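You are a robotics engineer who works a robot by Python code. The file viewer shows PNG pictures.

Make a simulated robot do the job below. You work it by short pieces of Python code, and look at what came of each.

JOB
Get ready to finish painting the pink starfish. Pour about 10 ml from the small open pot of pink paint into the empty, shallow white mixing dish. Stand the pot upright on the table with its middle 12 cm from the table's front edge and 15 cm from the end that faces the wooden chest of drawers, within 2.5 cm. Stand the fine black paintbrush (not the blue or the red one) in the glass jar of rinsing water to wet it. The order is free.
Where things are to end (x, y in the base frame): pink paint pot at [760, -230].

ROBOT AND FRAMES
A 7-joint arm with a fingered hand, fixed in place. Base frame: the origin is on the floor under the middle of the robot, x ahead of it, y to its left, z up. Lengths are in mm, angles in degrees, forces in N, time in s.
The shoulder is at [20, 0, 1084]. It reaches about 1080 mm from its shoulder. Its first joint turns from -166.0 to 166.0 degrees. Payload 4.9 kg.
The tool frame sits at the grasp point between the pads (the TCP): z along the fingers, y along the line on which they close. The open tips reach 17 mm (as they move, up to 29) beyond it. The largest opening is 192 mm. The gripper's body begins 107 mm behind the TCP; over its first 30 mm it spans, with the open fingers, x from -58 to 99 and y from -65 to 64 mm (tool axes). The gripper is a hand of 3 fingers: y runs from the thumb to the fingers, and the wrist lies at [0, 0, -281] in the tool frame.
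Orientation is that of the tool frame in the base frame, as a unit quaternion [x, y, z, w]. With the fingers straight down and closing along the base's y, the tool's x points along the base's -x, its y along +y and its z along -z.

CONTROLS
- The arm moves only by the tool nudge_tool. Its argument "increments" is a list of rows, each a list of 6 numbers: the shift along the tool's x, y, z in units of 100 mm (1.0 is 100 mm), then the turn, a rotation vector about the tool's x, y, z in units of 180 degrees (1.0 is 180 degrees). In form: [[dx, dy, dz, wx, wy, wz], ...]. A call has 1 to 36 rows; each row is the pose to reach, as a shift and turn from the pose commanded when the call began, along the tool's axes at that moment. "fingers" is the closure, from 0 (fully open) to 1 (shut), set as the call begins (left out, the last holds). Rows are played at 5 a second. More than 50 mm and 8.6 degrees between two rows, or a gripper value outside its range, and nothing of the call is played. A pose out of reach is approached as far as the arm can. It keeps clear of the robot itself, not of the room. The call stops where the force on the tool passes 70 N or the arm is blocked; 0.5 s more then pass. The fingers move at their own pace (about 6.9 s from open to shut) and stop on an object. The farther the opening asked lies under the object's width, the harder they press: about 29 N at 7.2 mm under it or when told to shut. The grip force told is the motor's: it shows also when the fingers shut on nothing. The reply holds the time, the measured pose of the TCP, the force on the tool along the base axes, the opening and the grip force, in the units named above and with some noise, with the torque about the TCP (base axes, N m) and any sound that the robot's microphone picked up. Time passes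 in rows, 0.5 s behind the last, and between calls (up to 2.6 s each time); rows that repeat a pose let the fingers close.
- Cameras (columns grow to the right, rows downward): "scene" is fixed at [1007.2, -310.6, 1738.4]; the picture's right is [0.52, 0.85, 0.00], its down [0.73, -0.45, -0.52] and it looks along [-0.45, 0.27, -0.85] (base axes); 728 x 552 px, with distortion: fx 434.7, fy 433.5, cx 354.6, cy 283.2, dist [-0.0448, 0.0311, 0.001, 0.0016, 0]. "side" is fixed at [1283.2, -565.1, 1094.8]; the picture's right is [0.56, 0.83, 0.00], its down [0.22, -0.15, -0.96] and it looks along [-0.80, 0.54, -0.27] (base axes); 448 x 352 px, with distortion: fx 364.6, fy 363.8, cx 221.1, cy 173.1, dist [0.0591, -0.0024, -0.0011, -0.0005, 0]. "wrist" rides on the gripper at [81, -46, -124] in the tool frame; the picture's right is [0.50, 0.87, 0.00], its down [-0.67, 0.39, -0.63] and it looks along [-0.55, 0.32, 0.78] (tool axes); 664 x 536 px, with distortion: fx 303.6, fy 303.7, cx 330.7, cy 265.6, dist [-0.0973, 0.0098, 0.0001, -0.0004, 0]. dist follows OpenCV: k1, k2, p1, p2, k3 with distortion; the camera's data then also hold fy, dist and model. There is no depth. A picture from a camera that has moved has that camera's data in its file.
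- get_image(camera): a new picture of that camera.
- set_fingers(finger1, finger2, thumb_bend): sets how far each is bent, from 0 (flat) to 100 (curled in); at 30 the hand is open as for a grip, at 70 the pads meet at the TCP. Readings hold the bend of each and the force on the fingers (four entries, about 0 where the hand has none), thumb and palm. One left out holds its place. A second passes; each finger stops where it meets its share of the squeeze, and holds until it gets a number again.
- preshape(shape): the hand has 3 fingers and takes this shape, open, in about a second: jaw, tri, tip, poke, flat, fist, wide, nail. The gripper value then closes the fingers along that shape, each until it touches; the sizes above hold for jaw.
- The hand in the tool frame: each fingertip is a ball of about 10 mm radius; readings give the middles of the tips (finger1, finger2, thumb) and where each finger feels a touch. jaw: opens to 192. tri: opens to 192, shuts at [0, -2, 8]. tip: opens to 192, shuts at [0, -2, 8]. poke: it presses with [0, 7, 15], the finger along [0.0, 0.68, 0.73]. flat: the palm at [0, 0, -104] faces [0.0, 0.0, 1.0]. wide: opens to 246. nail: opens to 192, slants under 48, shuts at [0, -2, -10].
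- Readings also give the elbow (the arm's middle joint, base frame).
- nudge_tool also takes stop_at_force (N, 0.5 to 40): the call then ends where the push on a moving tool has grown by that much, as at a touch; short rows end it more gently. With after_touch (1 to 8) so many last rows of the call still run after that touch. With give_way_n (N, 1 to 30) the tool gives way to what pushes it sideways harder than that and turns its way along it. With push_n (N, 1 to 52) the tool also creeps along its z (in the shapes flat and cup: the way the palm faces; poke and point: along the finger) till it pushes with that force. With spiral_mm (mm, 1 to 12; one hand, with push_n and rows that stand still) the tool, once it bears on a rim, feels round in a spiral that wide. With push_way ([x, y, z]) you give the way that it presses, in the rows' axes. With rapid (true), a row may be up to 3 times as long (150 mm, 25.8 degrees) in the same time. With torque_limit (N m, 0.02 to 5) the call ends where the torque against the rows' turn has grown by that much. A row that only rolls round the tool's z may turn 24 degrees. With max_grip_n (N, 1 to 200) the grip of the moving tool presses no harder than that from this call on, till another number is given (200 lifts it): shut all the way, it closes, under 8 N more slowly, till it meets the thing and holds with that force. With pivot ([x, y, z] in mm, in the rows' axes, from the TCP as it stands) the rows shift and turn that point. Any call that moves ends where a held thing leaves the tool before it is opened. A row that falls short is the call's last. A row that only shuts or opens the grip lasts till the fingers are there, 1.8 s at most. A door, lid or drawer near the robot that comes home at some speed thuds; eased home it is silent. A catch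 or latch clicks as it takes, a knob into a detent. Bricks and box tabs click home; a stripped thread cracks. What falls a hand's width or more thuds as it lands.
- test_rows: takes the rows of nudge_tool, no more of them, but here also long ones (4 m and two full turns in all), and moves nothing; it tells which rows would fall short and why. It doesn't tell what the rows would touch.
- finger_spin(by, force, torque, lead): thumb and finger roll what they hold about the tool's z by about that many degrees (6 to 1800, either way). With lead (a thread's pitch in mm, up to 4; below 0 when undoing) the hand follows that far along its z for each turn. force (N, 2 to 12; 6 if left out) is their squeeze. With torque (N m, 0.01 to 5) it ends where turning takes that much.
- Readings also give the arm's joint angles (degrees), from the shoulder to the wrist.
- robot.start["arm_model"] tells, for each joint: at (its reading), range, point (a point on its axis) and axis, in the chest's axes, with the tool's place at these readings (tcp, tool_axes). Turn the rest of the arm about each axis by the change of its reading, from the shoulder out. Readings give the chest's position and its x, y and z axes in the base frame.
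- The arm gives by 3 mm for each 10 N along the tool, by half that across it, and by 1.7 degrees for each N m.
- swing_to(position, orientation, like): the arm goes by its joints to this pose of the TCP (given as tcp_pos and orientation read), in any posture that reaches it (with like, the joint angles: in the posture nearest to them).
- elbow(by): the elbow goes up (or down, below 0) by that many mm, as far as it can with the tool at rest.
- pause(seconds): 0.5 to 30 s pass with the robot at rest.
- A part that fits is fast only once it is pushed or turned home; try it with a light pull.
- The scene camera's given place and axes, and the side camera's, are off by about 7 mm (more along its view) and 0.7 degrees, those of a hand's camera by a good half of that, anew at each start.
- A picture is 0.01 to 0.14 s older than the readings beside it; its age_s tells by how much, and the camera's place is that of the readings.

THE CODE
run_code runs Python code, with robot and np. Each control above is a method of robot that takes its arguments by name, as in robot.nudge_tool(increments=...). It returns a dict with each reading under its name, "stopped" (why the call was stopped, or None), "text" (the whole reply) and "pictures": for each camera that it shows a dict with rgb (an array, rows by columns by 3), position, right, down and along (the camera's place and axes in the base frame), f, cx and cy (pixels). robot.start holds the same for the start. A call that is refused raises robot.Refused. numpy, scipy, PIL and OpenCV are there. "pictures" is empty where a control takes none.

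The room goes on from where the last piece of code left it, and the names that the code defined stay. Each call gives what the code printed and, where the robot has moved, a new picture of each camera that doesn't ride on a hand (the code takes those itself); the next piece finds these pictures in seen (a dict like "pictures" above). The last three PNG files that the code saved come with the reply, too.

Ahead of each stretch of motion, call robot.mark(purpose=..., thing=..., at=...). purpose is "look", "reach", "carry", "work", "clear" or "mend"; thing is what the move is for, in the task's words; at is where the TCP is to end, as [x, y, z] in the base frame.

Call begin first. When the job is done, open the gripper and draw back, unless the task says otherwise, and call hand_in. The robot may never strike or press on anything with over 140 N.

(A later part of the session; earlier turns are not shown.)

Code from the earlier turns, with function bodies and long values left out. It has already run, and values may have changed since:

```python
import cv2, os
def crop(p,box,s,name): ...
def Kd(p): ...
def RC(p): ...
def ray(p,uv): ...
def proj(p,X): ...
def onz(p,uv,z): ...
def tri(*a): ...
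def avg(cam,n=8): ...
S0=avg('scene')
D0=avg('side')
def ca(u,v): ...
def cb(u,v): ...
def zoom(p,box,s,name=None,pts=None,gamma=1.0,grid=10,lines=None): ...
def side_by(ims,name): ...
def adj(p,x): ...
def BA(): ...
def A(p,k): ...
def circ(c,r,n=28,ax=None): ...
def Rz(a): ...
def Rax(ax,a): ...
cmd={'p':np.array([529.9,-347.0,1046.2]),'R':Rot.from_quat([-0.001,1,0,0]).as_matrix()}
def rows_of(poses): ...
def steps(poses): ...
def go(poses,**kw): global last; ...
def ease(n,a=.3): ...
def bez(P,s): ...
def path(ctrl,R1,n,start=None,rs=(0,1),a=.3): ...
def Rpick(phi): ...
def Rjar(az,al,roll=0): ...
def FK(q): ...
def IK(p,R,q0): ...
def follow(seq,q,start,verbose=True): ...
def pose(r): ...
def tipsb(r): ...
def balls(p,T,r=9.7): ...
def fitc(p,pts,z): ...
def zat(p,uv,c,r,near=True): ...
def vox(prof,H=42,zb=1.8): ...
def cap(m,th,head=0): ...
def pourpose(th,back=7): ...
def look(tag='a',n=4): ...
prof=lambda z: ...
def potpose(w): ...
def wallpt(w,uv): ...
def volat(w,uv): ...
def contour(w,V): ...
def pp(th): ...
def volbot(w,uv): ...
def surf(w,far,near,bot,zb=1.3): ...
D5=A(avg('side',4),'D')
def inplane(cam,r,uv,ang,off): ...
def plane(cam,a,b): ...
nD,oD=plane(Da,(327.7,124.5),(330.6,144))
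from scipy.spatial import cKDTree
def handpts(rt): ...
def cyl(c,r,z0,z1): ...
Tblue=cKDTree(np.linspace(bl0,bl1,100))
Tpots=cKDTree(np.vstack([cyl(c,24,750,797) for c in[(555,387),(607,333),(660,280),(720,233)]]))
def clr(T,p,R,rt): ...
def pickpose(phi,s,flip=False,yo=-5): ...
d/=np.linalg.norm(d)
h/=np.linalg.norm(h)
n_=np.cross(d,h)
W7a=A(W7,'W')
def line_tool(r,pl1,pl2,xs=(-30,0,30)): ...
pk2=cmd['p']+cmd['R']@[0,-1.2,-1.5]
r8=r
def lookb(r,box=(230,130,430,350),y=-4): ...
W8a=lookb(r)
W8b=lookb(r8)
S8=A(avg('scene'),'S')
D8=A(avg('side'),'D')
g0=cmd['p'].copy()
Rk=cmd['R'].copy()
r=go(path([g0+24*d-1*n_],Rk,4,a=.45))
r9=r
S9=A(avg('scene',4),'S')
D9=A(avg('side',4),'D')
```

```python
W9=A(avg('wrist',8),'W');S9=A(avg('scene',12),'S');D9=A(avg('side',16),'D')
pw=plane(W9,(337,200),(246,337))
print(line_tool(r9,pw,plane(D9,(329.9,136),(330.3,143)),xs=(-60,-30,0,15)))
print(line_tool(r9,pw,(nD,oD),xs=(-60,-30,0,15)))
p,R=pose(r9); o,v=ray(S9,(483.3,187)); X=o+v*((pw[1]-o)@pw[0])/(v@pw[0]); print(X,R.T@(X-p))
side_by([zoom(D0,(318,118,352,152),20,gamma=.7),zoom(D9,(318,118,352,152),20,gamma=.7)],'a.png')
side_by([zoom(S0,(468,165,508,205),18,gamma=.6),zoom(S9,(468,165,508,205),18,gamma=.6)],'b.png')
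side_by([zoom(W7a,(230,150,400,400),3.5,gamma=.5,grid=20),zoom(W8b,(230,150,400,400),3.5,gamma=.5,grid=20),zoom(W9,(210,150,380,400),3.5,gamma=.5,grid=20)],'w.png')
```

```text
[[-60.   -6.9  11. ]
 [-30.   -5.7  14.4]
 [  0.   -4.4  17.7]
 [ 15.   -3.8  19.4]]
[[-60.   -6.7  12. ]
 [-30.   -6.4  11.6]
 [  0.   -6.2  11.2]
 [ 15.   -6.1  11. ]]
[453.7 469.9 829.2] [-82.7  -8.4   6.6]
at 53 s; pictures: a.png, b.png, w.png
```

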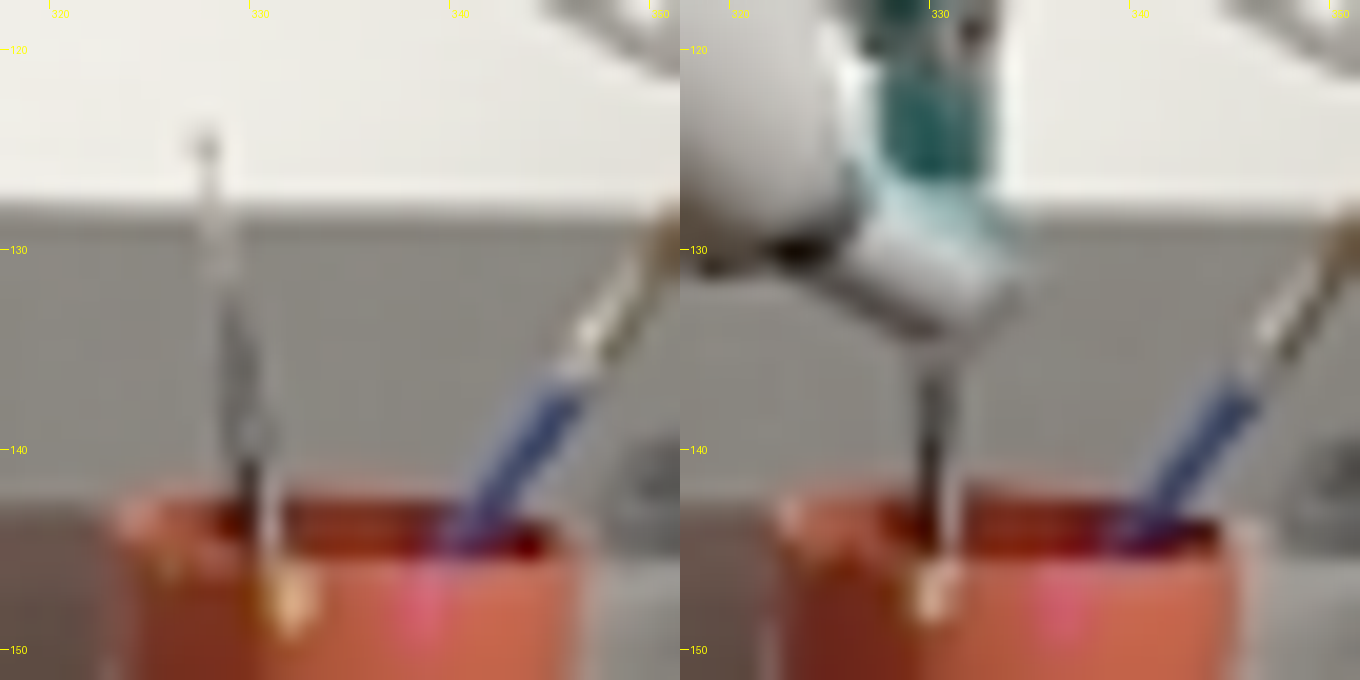

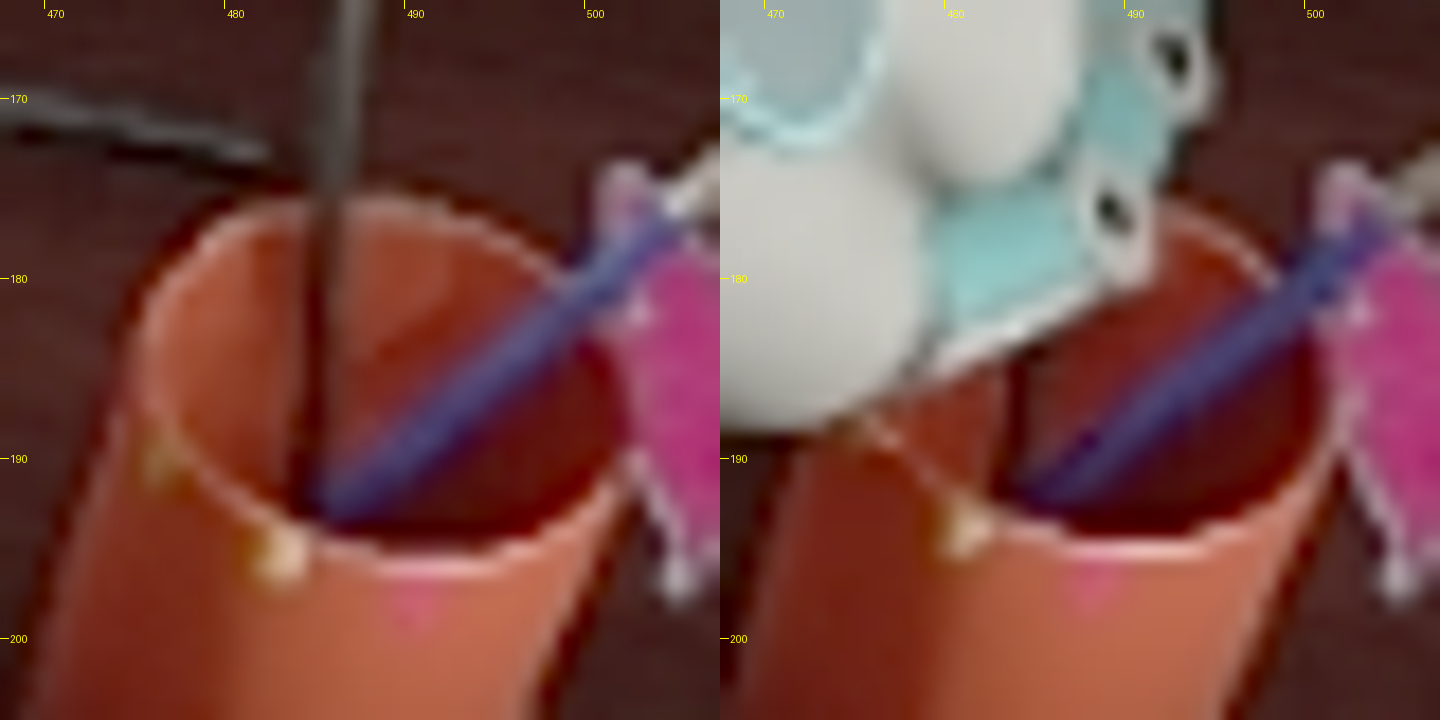

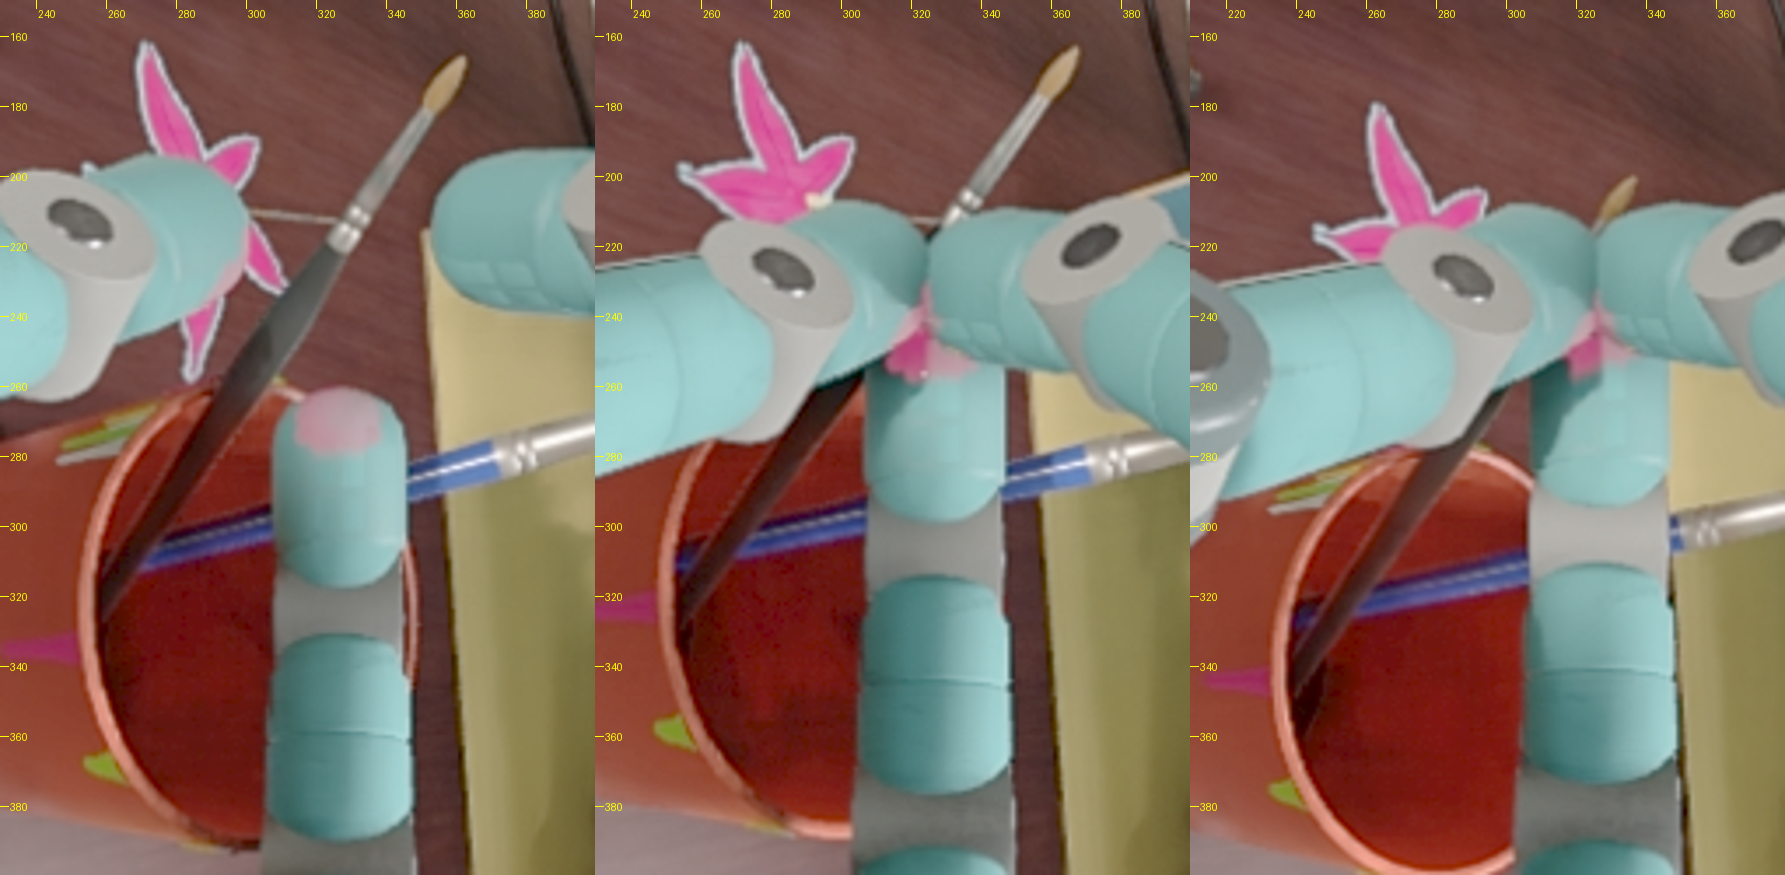

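```python
def handpts_n(rt):
    f=lambda a,b,c:np.interp(rt,[9.5,33.5,48],[a,b,c])
    J=[(50,-112,13),(f(60,67.4,76.3),f(-49,-50.3,-52.5),13.5),(f(37,52.6,65.4),f(-15,-12.8,-13.5),13),(rt,f(-10,7.8,7.8),11)]
    return hp(J)
def hp(J):
    out=[]
    for ang in(30,150,-90):
        e=np.array([np.cos(np.radians(ang)),np.sin(np.radians(ang))])
        for a,b in zip(J,J[1:]):
            for t in np.linspace(0,1,9):
                q=np.array(a)*(1-t)+np.array(b)*t; out.append([*(e*q[0]),q[1],q[2]])
    return np.array(out+[[0,0,-150,66],[81,-46,-130,24],[0,0,-210,45],[0,0,-281,70]])
Hopen=hp([(50,-112,13),(92,-62,14),(103,-21,13),(106,8,12)])
def clrH(T,p,R,H): return float((T.query(p+H[:,:3]@R.T)[0]-H[:,3]).min())
cupc=np.array([466.5,468.1]);Tcup=cKDTree(np.vstack([cyl(cupc,39,750,851),cyl(cupc,36,750,851)]))
btip=np.array([404.5,500,911.5])
def pickn(phi,s,rho,yo=4,zb=-4):
    G=Rpick(phi); sg=-1 if rho==0 else 1
    return btip-s*d-G@np.array([0,sg*yo,zb]),G@Rz(rho)
for rho in(0,60):
  for phi in(-10,0,10,20,30,45,55):
    print(rho,phi,[(s,round(min(clrH(Tcup,pickn(phi,s,rho)[0]-b*Rpick(phi)[:,2],pickn(phi,s,rho)[1],handpts_n(22)) for b in(0,10,20,30,45)),1)) for s in(28,32,36,40,44)],'blue',round(clrH(Tblue,*pickn(phi,38,rho),handpts_n(22))-4,1),'wrist',pickn(phi,38,rho)[0]-281*Rpick(phi)[:,2])
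a=W8a['rgb'][150:215,325:375].mean(2).astype(np.float32);b=W8b['rgb'][150:215,325:375].mean(2).astype(np.float32);print(cv2.phaseCorrelate(a,b))
```

```text
0 -10 [(28, -2.7), (32, -6.0), (36, -9.3), (40, -12.3), (44, -12.2)] blue 30.8 wrist [257.4 268.9 855.4]
0 0 [(28, -0.6), (32, -3.7), (36, -7.0), (40, -10.1), (44, -12.6)] blue 27.8 wrist [290.7 246.3 882. ]
0 10 [(28, 2.0), (32, -1.2), (36, -4.5), (40, -7.7), (44, -10.5)] blue 24.3 wrist [328.1 231.  908.5]
0 20 [(28, 4.9), (32, 1.5), (36, -1.8), (40, -5.0), (44, -8.1)] blue 20.5 wrist [368.4 223.7 934.2]
0 30 [(28, 7.7), (32, 4.2), (36, 0.7), (40, -2.7), (44, -6.0)] blue 16.2 wrist [410.3 224.4 958.2]
0 45 [(28, 11.4), (32, 7.6), (36, 3.7), (40, -0.1), (44, -3.8)] blue 9.7 wrist [473.4 240.5 989.5]
0 55 [(28, 10.1), (32, 7.8), (36, 4.3), (40, 0.4), (44, -3.5)] blue 5.6 wrist [ 513.9  260.8 1006.3]
60 -10 [(28, 4.4), (32, 2.2), (36, 0.0), (40, -2.1), (44, -4.3)] blue 39.3 wrist [252.3 273.3 851.1]
60 0 [(28, 4.2), (32, 2.0), (36, -0.1), (40, -2.3), (44, -4.4)] blue 40.7 wrist [284.9 249.5 877.6]
60 10 [(28, 3.6), (32, 1.5), (36, -0.5), (40, -2.6), (44, -4.7)] blue 38.9 wrist [321.7 233.  904.2]
60 20 [(28, 2.8), (32, 0.7), (36, -1.3), (40, -3.3), (44, -5.3)] blue 36.1 wrist [361.5 224.3 930. ]
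60 30 [(28, 1.5), (32, -0.4), (36, -2.4), (40, -4.2), (44, -6.1)] blue 31.8 wrist [403.3 223.7 954.3]
60 45 [(28, -1.2), (32, -2.9), (36, -4.7), (40, -6.4), (44, -8.0)] blue 23.1 wrist [466.5 237.8 986.4]
60 55 [(28, -3.7), (32, -5.6), (36, -7.3), (40, -8.9), (44, -10.3)] blue 18.1 wrist [ 507.3  256.9 1003.8]
((0.014871520431071872, 0.012370096079479254), 0.9952139310042063)
at 53 s; pictures: none, as the robot has not moved
```

```python
Rk=Rpick(45)
pkn,_=pickn(45,36,0)
back=pkn-42*Rk[:,2]+[0,0,24]
print(back,[round(clrH(T,back,Rk,H),1) for T in(Tcup,Tblue,Tpots,cKDTree(np.linspace(btip+8*h,btip-100*d,60))) for H in(Hopen,handpts(48),handpts(10))])
```

```text
[431.8 457.3 921.9] [7.7, 28.7, 46.2, 48.3, 46.2, 66.8, 71.2, 95.4, 112.8, 65.6, 43.6, 33.3]
at 53 s; pictures: none, as the robot has not moved
```

```python
back=pkn-46*Rk[:,2]+[0,0,35]
print([round(clrH(T,back,Rk,Hopen),1) for T in(Tcup,Tblue,Tpots)])
robot.mark(purpose='mend',thing='fine black paintbrush (slipped from the fingertips)',at=back.round(1).tolist())
r=go(path([cmd['p']-25*Rk[:,2],back],Rk,6,a=.45),fingers=0.6)
r=robot.preshape(shape='nail');print(r['text'])
W10=A(avg('wrist',8),'W');S10=A(avg('scene',12),'S');D10=A(avg('side',16),'D');r10=r
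zoom(W10,(130,60,450,380),3.3,'w.png',gamma=.55,grid=20)
side_by([zoom(S10,(450,125,530,215),10,gamma=.7),zoom(D10,(300,95,360,160),13,gamma=.7)],'a.png')
```

```text
[17.9, 55.4, 80.9]
rows 6 max step [13.6  0.1]
time: 54.1
tcp_pos: [431.0, 453.4, 934.0]
orientation: [0.379, 0.741, 0.437, -0.34]
force: [0.1, -0.2, -0.3]
wrist_torque: [-0.02, 0.02, 0.03]
finger_gap: 76.4
finger_force: 0.1
shape: jaw
bend: [54.0, 54.0, 54.0]
finger forces: [0.1, 0.0, 0.0, 0.1, 0.0, 0.0]
fingertips: [[42.0, 24.6, 7.7], [-41.5, 24.1, 8.1], [-0.5, -47.7, 7.8]]
joint angles: [-24.4, 19.4, 25.6, 88.7, 81.8, 64.9, -64.1]
elbow: [218.2, 87.7, 1354.7]
joints allow a turn about the tool's z of: [230.0, -110.0]
chest position: [0.5, 0.0, 1084.7]
chest axes: [[1.0, 0.0005, -0.0001], [-0.0005, 1.0, -0.0001], [0.0001, 0.0001, 1.0]]
err [-1.4 -0.2 -0.4] [0.2 0.1 0.1]
time: 55.0
tcp_pos: [430.9, 453.5, 933.6]
orientation: [0.379, 0.741, 0.437, -0.34]
force: [-0.3, 0.2, -0.7]
wrist_torque: [0.0, -0.01, 0.0]
finger_gap: 183.5
finger_force: 0.0
shape: nail
bend: [30.0, 31.0, 32.0]
finger forces: [0.0, 0.0, 0.0, 0.0, 0.1, 0.0]
fingertips: [[90.7, 52.9, 8.8], [-90.4, 51.9, 7.8], [-0.1, -105.5, 7.8]]
joint angles: [-24.4, 19.4, 25.6, 88.7, 81.8, 64.9, -64.2]
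elbow: [217.3, 89.4, 1356.4]
chest position: [0.5, 0.0, 1084.7]
chest axes: [[1.0, 0.0005, -0.0001], [-0.0005, 1.0, -0.0001], [0.0001, 0.0001, 1.0]]
at 55 s; pictures: scene, side, w.png, a.png
```

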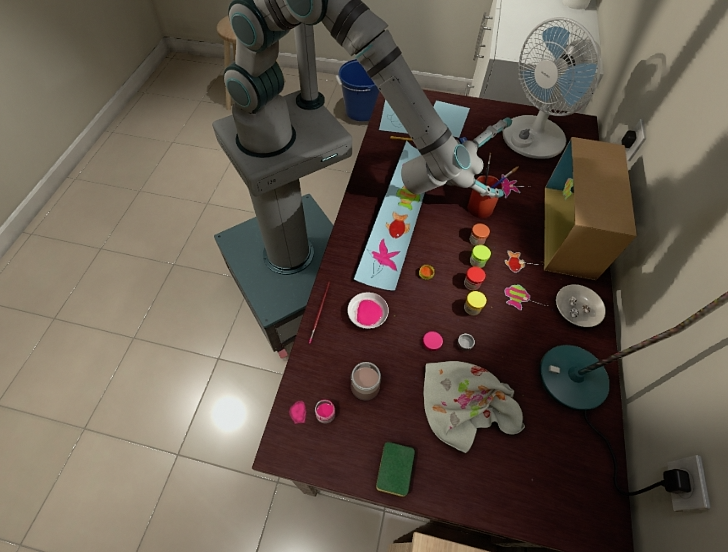

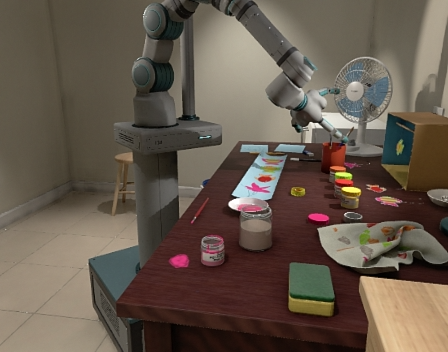

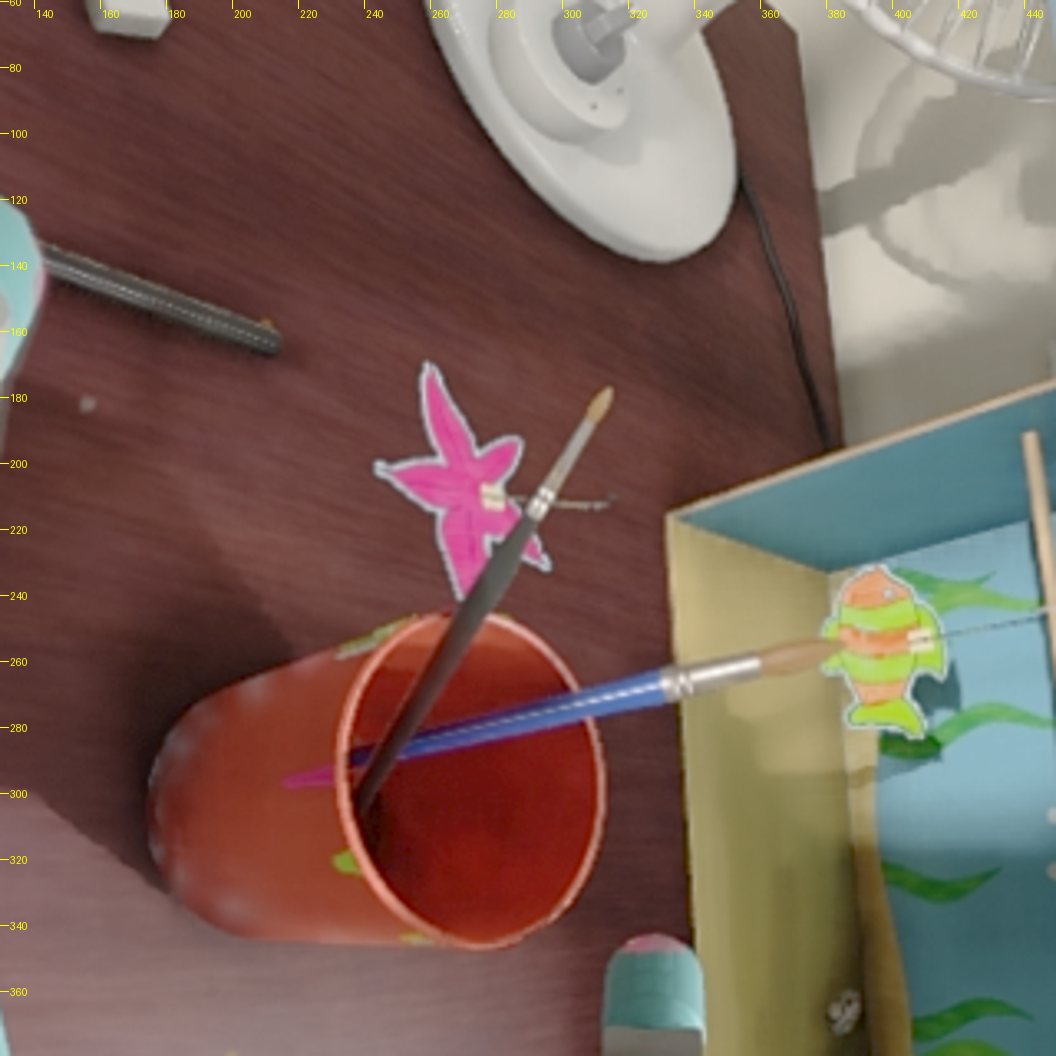

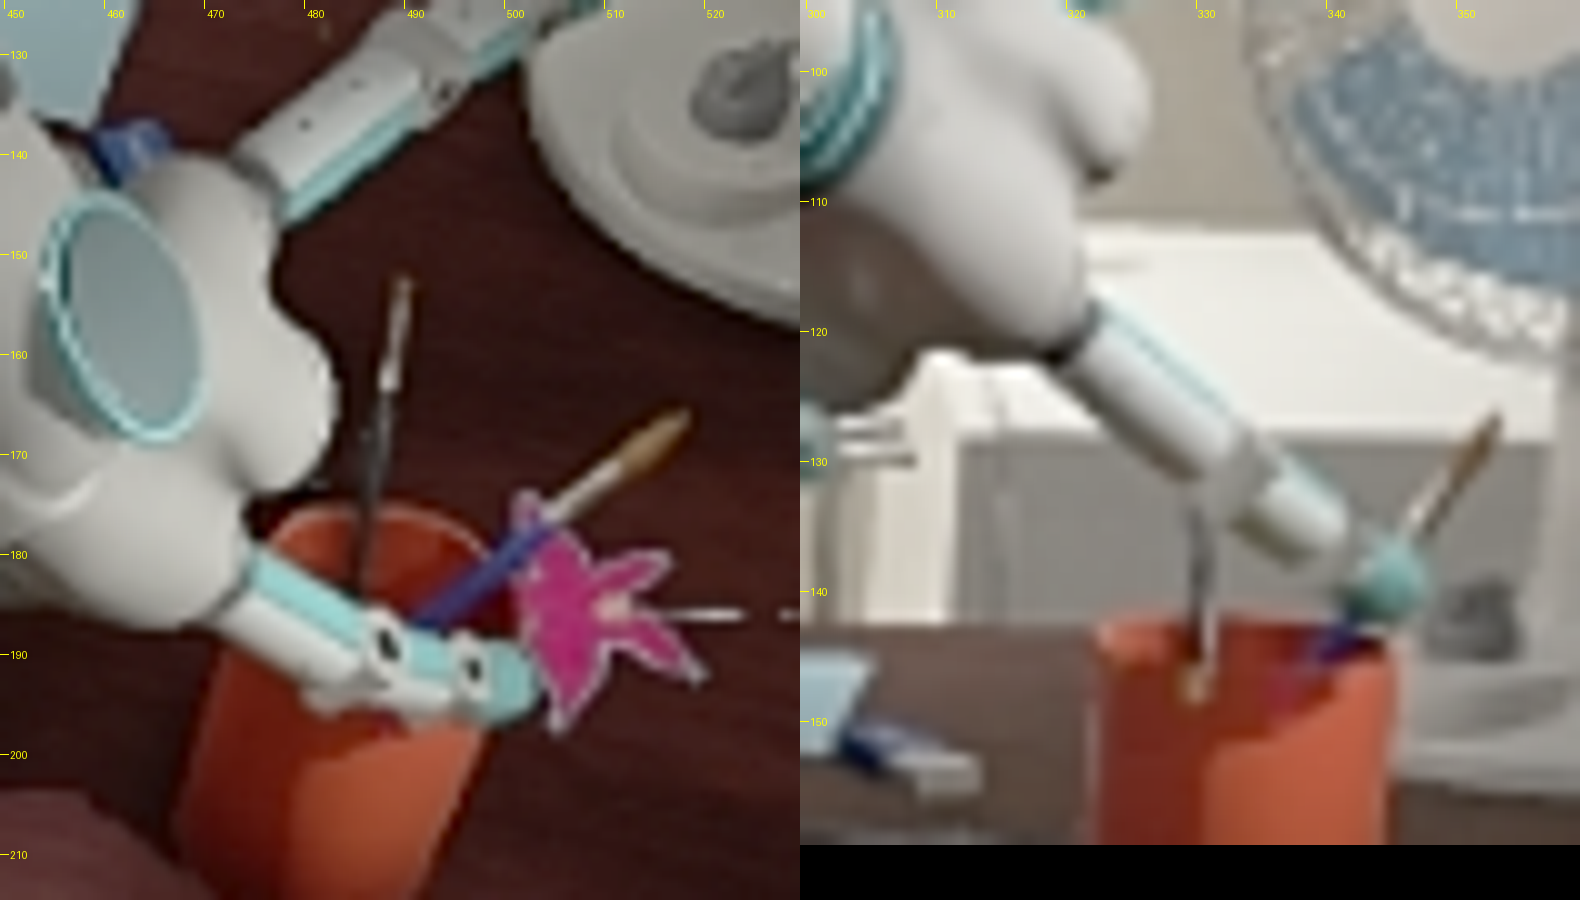

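```python
pS=plane(S10,(490.1,152.5),(485.3,184)); pW=plane(W10,(314.5,177),(241,300))
def atz(a,b,z): return np.linalg.solve(np.array([a[0],b[0],[0,0,1]]),[a[0]@a[1],b[0]@b[1],z])
print([atz(pS,pW,z) for z in(757,851,880,910)],tri((S10,(490.2,152)),(W10,(314.5,177))))
o,v=ray(D10,(330.3,138));print('side',o+v*((pW[1]-o)@pW[0])/(v@pW[0]))
print(fitc(W10,[(233,290),(238,265),(250,250),(268,245),(290,252),(305,272),(312,300),(305,328),(290,343),(272,346),(252,337),(239,318)],851))
d=atz(pS,pW,910)-atz(pS,pW,820);d/=np.linalg.norm(d);h=np.cross(d,[0,0,1]);h/=np.linalg.norm(h);n_=np.cross(d,h)
btip=tri((S10,(490.2,152)),(W10,(314.5,177)))[0]
pkn,Rk=pickn(45,35,0)
pre=pkn-26*Rk[:,2]+[0,0,6]
cmd['p']=cmd['p']+[-1.4,-.1,-.6]
robot.mark(purpose='mend',thing='fine black paintbrush, new grip with the nails',at=pkn.round(1).tolist())
ps=path([pre-10*Rk[:,2]+[0,0,6],pre],Rk,28,a=.4)
print([round(clrH(Tcup,p,R,hp([(50,-112,13),(np.interp(rt,[28,48,106],[64,76,92]),np.interp(rt,[28,106],[-50,-62]),14),(np.interp(rt,[28,48,106],[48,65,103]),np.interp(rt,[28,106],[-12,-21]),13),(rt,8,12)]))) for (p,R),rt in zip(ps,np.linspace(106,30,28))])
r=go(ps,fingers=0.86);r11=r
W11=A(avg('wrist',8),'W');S11=A(avg('scene',12),'S');D11=A(avg('side',16),'D')
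zoom(W11,(130,120,530,400),3.3,'w.png',gamma=.6,grid=20,pts=proj(W11,balls(W11,tipsb(r))))
side_by([zoom(S11,(450,125,530,215),10,gamma=.7),zoom(D11,(300,95,360,160),13,gamma=.7)],'a.png')
```

```text
[array([491.5, 451.6, 757. ]), array([439. , 487.2, 851. ]), array([422.8, 498.1, 880. ]), array([406.1, 509.5, 910. ])] (array([407.9, 508.3, 906.8]), [0.1, 0.1])
side [431.9 492.1 863.6]
([466.26, 467.36, 37.83], 0.6)
[17, 16, 16, 16, 16, 16, 16, 16, 15, 15, 14, 14, 14, 13, 12, 11, 10, 9, 8, 8, 8, 8, 8, 9, 10, 11, 12, 13]
rows 28 max step [2.8 0.3]
time: 63.6
tcp_pos: [430.9, 477.5, 894.3]
orientation: [0.41, 0.728, 0.45, -0.316]
force: [-0.3, 0.5, 0.0]
wrist_torque: [-0.01, 0.01, 0.02]
finger_gap: 26.6
finger_force: 0.0
shape: nail
bend: [70.0, 71.0, 58.0]
finger forces: [0.0, 0.0, 0.0, 0.0, 0.0, 0.0]
fingertips: [[19.4, 12.6, -10.5], [-20.5, 10.7, -11.2], [0.3, -23.1, -10.0]]
joint angles: [-26.9, 21.4, 28.3, 88.6, 89.1, 58.8, -69.2]
elbow: [224.5, 103.3, 1338.1]
joints allow a turn about the tool's z of: [240.0, -110.0]
chest position: [0.5, 0.0, 1084.7]
chest axes: [[1.0, 0.0005, -0.0001], [-0.0005, 1.0, -0.0001], [0.0001, 0.0001, 1.0]]
err [ 1.3 -0.7  0.3] [-0.  -0.   0.2]
at 64 s; pictures: scene, side, w.png, a.png
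```

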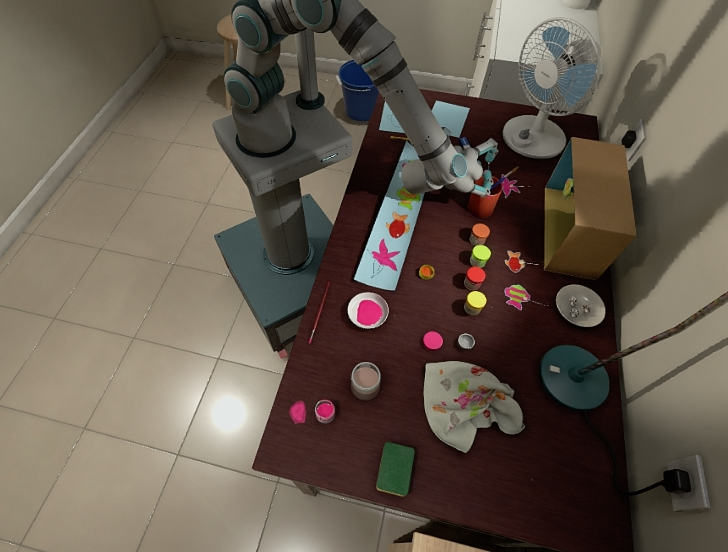

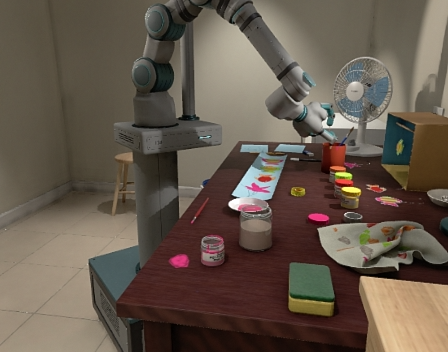

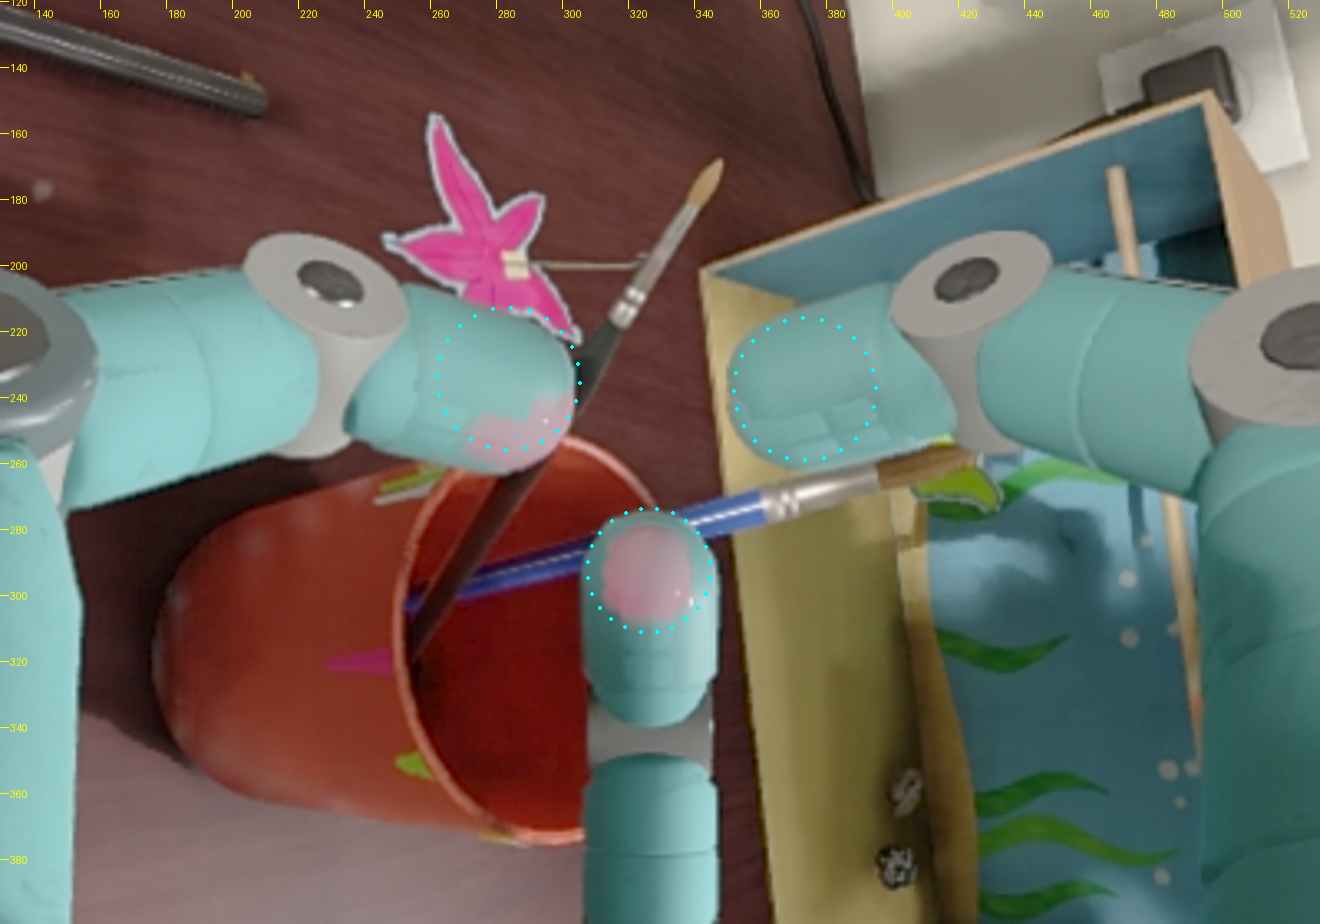

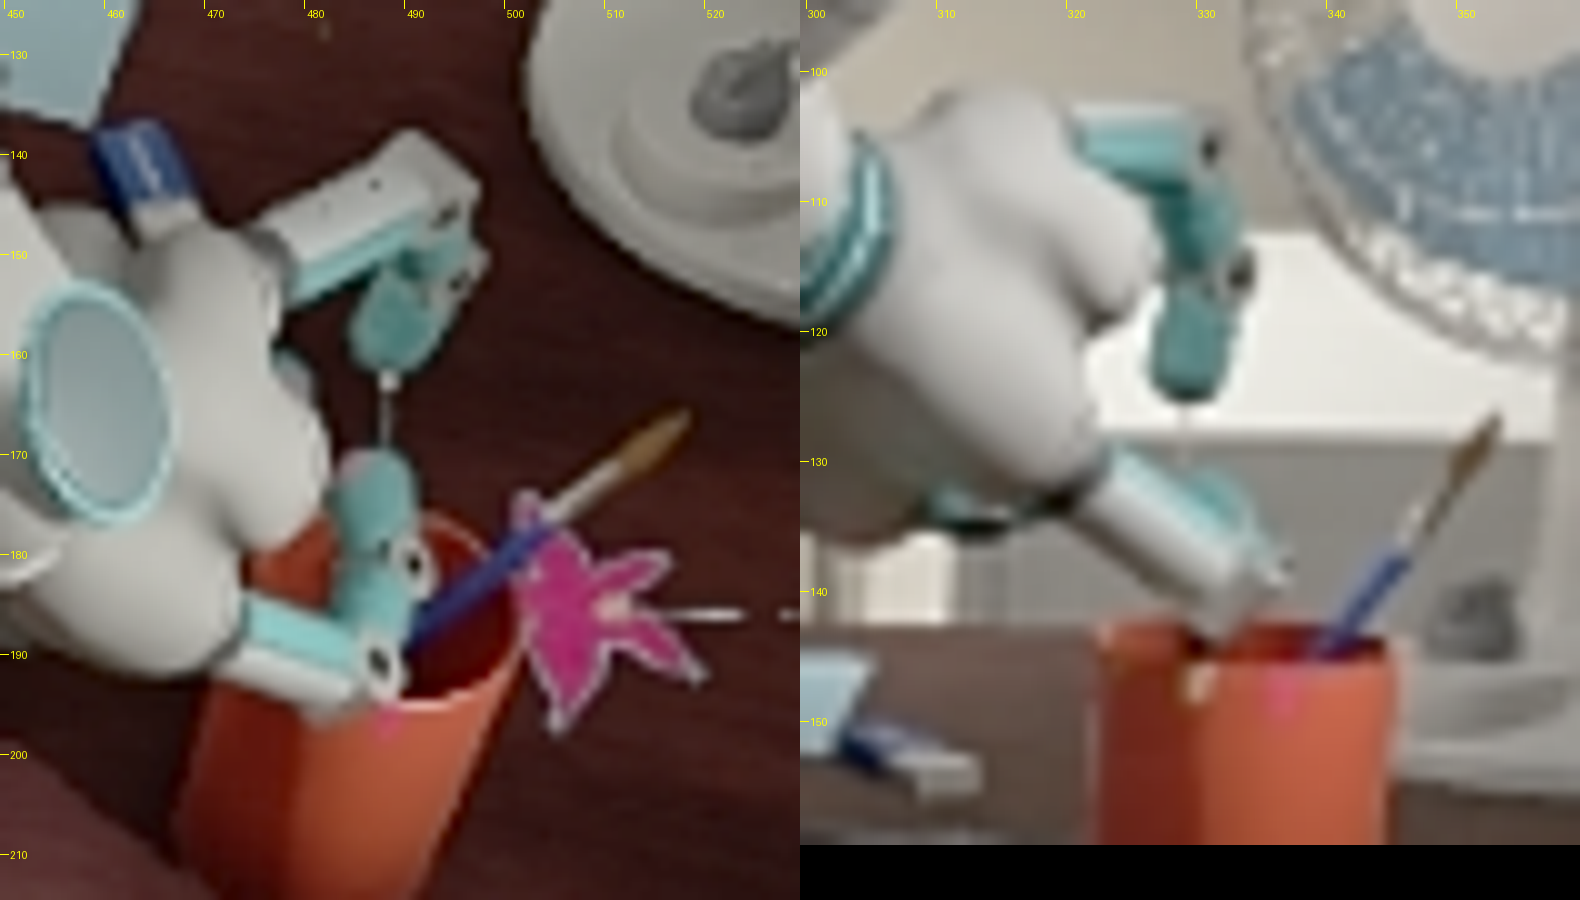

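```python
print([inplane(W11,r11,u,30,12) for u in[(527,221),(422.5,204)]],inplane(W11,r11,(229.5,205),-90,12))
t=tipsb(r11);print(proj(S11,t),proj(D11,t))
pW11=plane(W11,(348.5,167.5),(257,309))
print(line_tool(r11,pW11,pS,xs=(-120,-30,0,30)))
p,R=pose(r11)
for cam,uv in[(D10,(330.3,138)),(D11,(329.1,127)),(S11,(488.4,162.5))]:
    o,v=ray(cam,uv);print(R.T@(o+v*((pW11[1]-o)@pW11[0])/(v@pW11[0])-p))
X,e=tri((S10,(490.2,152)),(W11,(348.5,167.5)));print(X,R.T@(X-p),e)
print(fitc(W11,[(250,310),(254,285),(300,253),(315,259),(326,271),(300,373),(283,371),(266,359),(254,337)],851))
side_by([zoom(S10,(478,148,498,188),22,gamma=.7,grid=5),zoom(S11,(478,148,498,188),22,gamma=.7,grid=5,pts=proj(S11,balls(S11,t[:2],11))),zoom(D11,(320,112,340,148),22,gamma=1,grid=5,pts=proj(D11,balls(D11,t[:2],11)))],'a.png')
side_by([zoom(S0,(232,310,260,338),20,grid=0),zoom(D0,(28,85,56,113),20,grid=0),zoom(D5,(185,238,240,272),14,grid=0,gamma=.55)],'b.png')
```

```text
[array([ 71.2, -54.6]), array([ 48. , -23.4])] [ 48.6 -24.9]
[[489.1 158.1]
 [486.1 172.8]
 [476.9 163.3]] [[329.3 122.8]
 [329.8 133.3]
 [320.7 130.9]]
[[-120.    -7.9   25.5]
 [ -30.    -6.9   24.2]
 [  -0.    -6.6   23.8]
 [  30.    -6.3   23.4]]
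[-21.9  -6.8  24.1]
[21.1 -6.5 23.1]
[ 2.  -6.8 23.1]
[408.8 507.1 908.3] [31.1 -6.3 23.5] [0.1, 0.1]
([467.17, 467.38, 37.75], 0.24)
at 64 s; pictures: a.png, b.png
```

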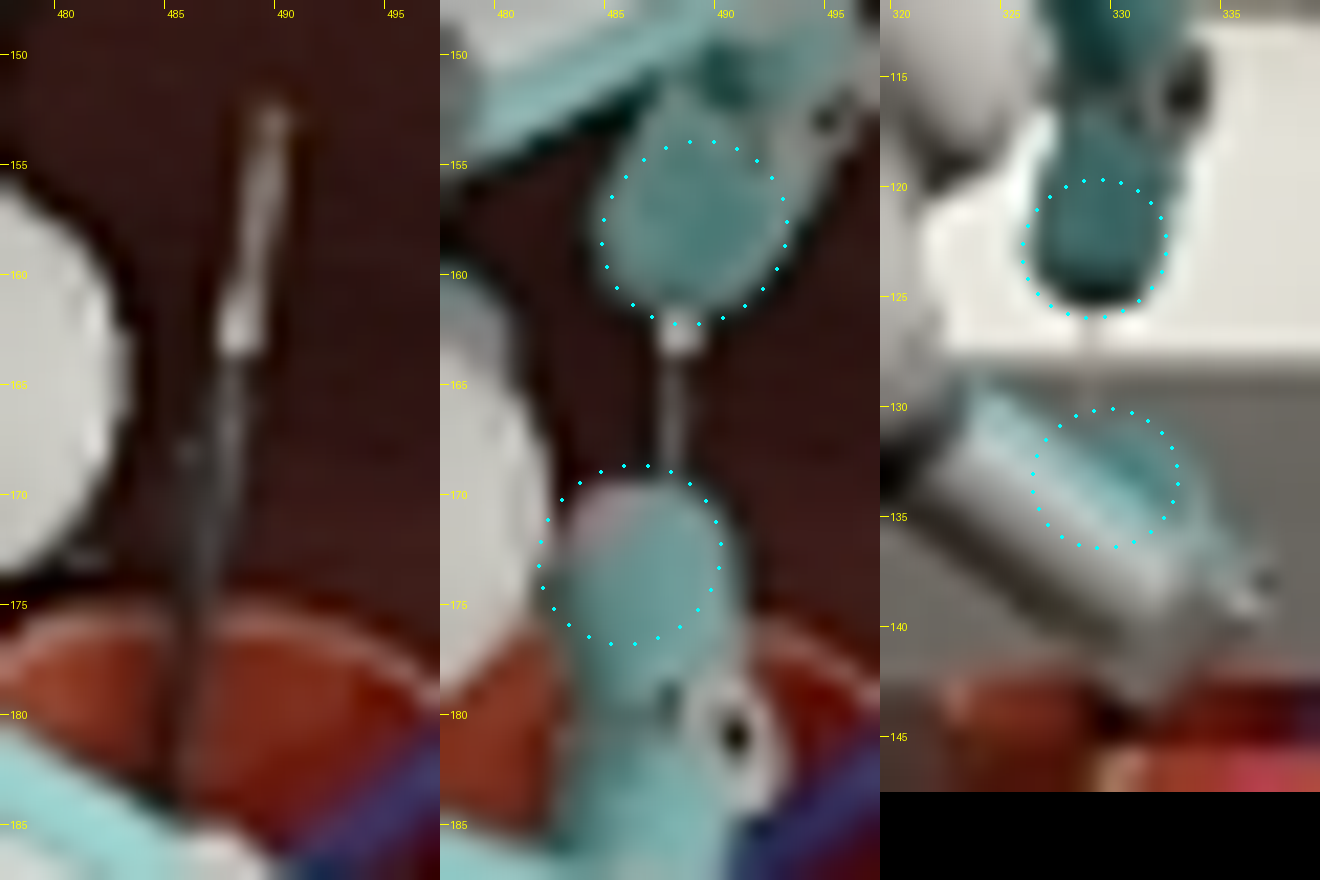

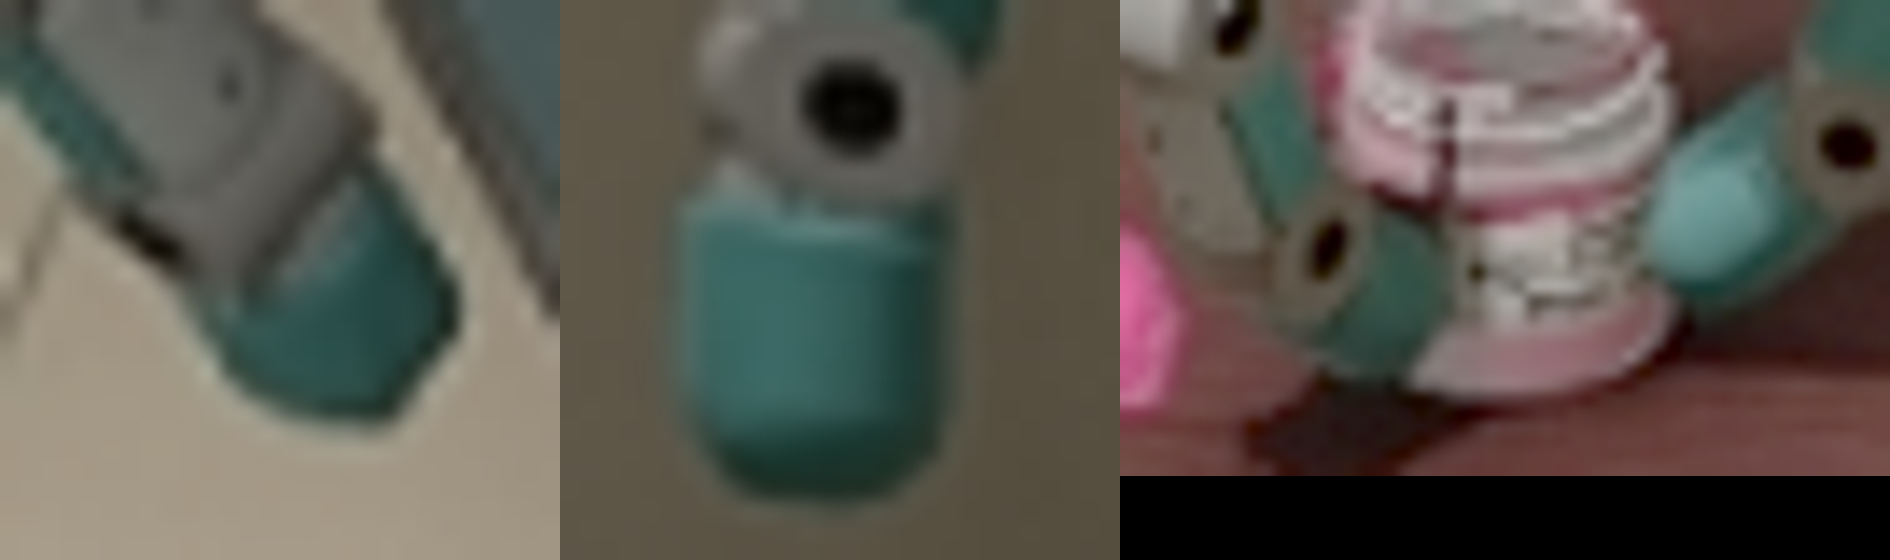

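```python
def Hn(rt): 
    f=lambda a,b:np.interp(rt,[9.5,23],[a,b])
    return hp([(50,-112,13),(f(63.5,71.2),f(-52.5,-54.6),13.5),(f(36,48.3),f(-22,-24),13),(rt,-10.5,11)])
cupc=np.array([467,467.4]);Tcup=cKDTree(np.vstack([cyl(cupc,39,750,851),cyl(cupc,36,750,851)]))
p,R=pose(r11)
for dx in(-4,-6,-8,-10): print(dx,[round(clrH(Tcup,p+R@[dx,dy,33.3],R,Hn(23)),1) for dy in(-.8,-2.9)],clrH(Tblue,p+R@[dx,-.8,33.3],R,Hn(23))-4)
dx=max([x for x in np.arange(0,10,.5) if clrH(Tcup,p+R@[-x,-.8,33.3],R,Hn(23))>3.2]);print(dx)
tgt=cmd['p']+cmd['R']@[-dx,-.8,33.3]
r=go(path([tgt],cmd['R'],6,a=.45));r12=r
W12=A(avg('wrist',8),'W');S12=A(avg('scene',12),'S');D12=A(avg('side',16),'D')
p,R=pose(r)
zoom(W12,(230,150,430,370),5,'w.png',grid=20,gamma=.6,pts=proj(W12,[p+R@[x,-5.8,-9.8] for x in range(-90,41,10)]))
side_by([zoom(S12,(470,140,510,200),15,gamma=.7,pts=proj(S12,np.vstack([balls(S12,tipsb(r),11),[p+R@[x,-5.8,-9.8] for x in range(-40,41,10)]]))),zoom(D12,(310,105,350,155),18,gamma=.7)],'a.png')
```

```text
-4 [-2.2, -2.8] 8.940135742709856
-6 [-4.0, -4.7] 8.29338730834839
-8 [-5.7, -6.5] 7.576275551412895
-10 [-7.2, -8.2] 6.882774273688284
Traceback (most recent call last):
  File "code42", line 8, in <module>
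    dx=max([x for x in np.arange(0,10,.5) if clrH(Tcup,p+R@[-x,-.8,33.3],R,Hn(23))>3.2]);print(dx)
ValueError: max() iterable argument is empty
at 64 s; pictures: none, as the robot has not moved
```

```python
p,R=pose(r11)
btip=p+R@[31.1,-6.3,23.3]; d=R@np.array([150,1.6,-2.1]);d/=np.linalg.norm(d);h=np.cross(d,[0,0,1]);h/=np.linalg.norm(h);n_=np.cross(d,h);print(btip,d*100)
bl0=np.array([490,535,910.]);bl1=np.array([447,441,757.]);Tblue=cKDTree(np.linspace(bl0,bl1,100))
def worst(T,p,R,H):
    c=T.query(p+H[:,:3]@R.T)[0]-H[:,3];i=c.argmin();return round(float(c[i]),1),H[i,:3].round().tolist()
for phi in(40,45,50,55,60,65):
    print(phi,[(s,worst(Tcup,*pickn(phi,s,0,yo=4.5,zb=-9.8),Hn(23))) for s in(28,32,36)],'blue',round(clrH(Tblue,*pickn(phi,32,0,yo=5.8,zb=-9.8),Hn(23))-4,1))
```

```text
[408.8 506.9 908.4] [-45.4  30.2  83.8]
40 [(28, (2.5, [-62.0, 36.0, -55.0])), (32, (-1.4, [-62.0, 36.0, -55.0])), (36, (-5.2, [-62.0, 36.0, -55.0]))] blue 8.6
45 [(28, (3.0, [-62.0, 36.0, -55.0])), (32, (-1.0, [-62.0, 36.0, -55.0])), (36, (-4.9, [-62.0, 36.0, -55.0]))] blue 6.1
50 [(28, (3.0, [-62.0, 36.0, -55.0])), (32, (-0.9, [-62.0, 36.0, -55.0])), (36, (-4.8, [-62.0, 36.0, -55.0]))] blue 3.6
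55 [(28, (2.6, [-62.0, 36.0, -55.0])), (32, (-1.3, [-62.0, 36.0, -55.0])), (36, (-5.2, [-62.0, 36.0, -55.0]))] blue 0.9
60 [(28, (1.7, [-62.0, 36.0, -55.0])), (32, (-2.1, [-62.0, 36.0, -55.0])), (36, (-5.8, [-62.0, 36.0, -55.0]))] blue -1.9
65 [(28, (0.6, [-62.0, 36.0, -55.0])), (32, (-3.1, [-62.0, 36.0, -55.0])), (36, (-6.6, [-62.0, 36.0, -55.0]))] blue -4.6
at 64 s; pictures: none, as the robot has not moved
```

```python
p,R=pose(r11)
print([round(clrH(Tcup,p+R@(np.array([4,-.8,33.3])*s),R,Hn(23)),1) for s in np.linspace(0,1,6)])
tgt=cmd['p']+cmd['R']@[4,-.8,33.0]
r=go(path([tgt],cmd['R'],6,a=.45),fingers=0.88);r12=r
W12=A(avg('wrist',8),'W');S12=A(avg('scene',12),'S');D12=A(avg('side',16),'D')
p,R=pose(r)
zoom(W12,(230,150,430,370),5,'w.png',grid=20,gamma=.6,pts=proj(W12,[p+R@[x,-5.8,-9.8] for x in range(-90,41,10)]))
side_by([zoom(S12,(470,140,510,200),15,gamma=.7,pts=proj(S12,np.vstack([balls(S12,tipsb(r),11),[p+R@[x,-5.8,-9.8] for x in range(-40,41,10)]]))),zoom(D12,(310,105,350,155),18,gamma=.7)],'a.png')
```

```text
[14.5, 12.5, 10.4, 8.3, 6.3, 5.3]
rows 6 max step [9.4 0. ]
time: 65.2
tcp_pos: [425.9, 509.0, 883.3]
orientation: [0.41, 0.728, 0.45, -0.316]
force: [-1.1, 0.1, 0.2]
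wrist_torque: [0.03, -0.06, 0.03]
finger_gap: 22.9
finger_force: 0.1
shape: nail
bend: [71.0, 71.0, 59.0]
finger forces: [0.1, 0.0, 0.0, 0.0, 0.0, 0.1]
fingertips: [[18.2, 11.3, -10.6], [-18.1, 11.1, -10.2], [0.1, -21.1, -10.9]]
joint angles: [-30.0, 23.8, 28.5, 86.0, 91.4, 56.7, -69.2]
elbow: [228.6, 120.3, 1327.9]
joints allow a turn about the tool's z of: [240.0, -110.0]
chest position: [0.5, 0.0, 1084.7]
chest axes: [[1.0, 0.0005, -0.0001], [-0.0005, 1.0, -0.0001], [0.0001, 0.0001, 1.0]]
err [ 1.8 -0.4 -0.7] [-0.  -0.   0.2]
at 65 s; pictures: scene, side, w.png, a.png
```

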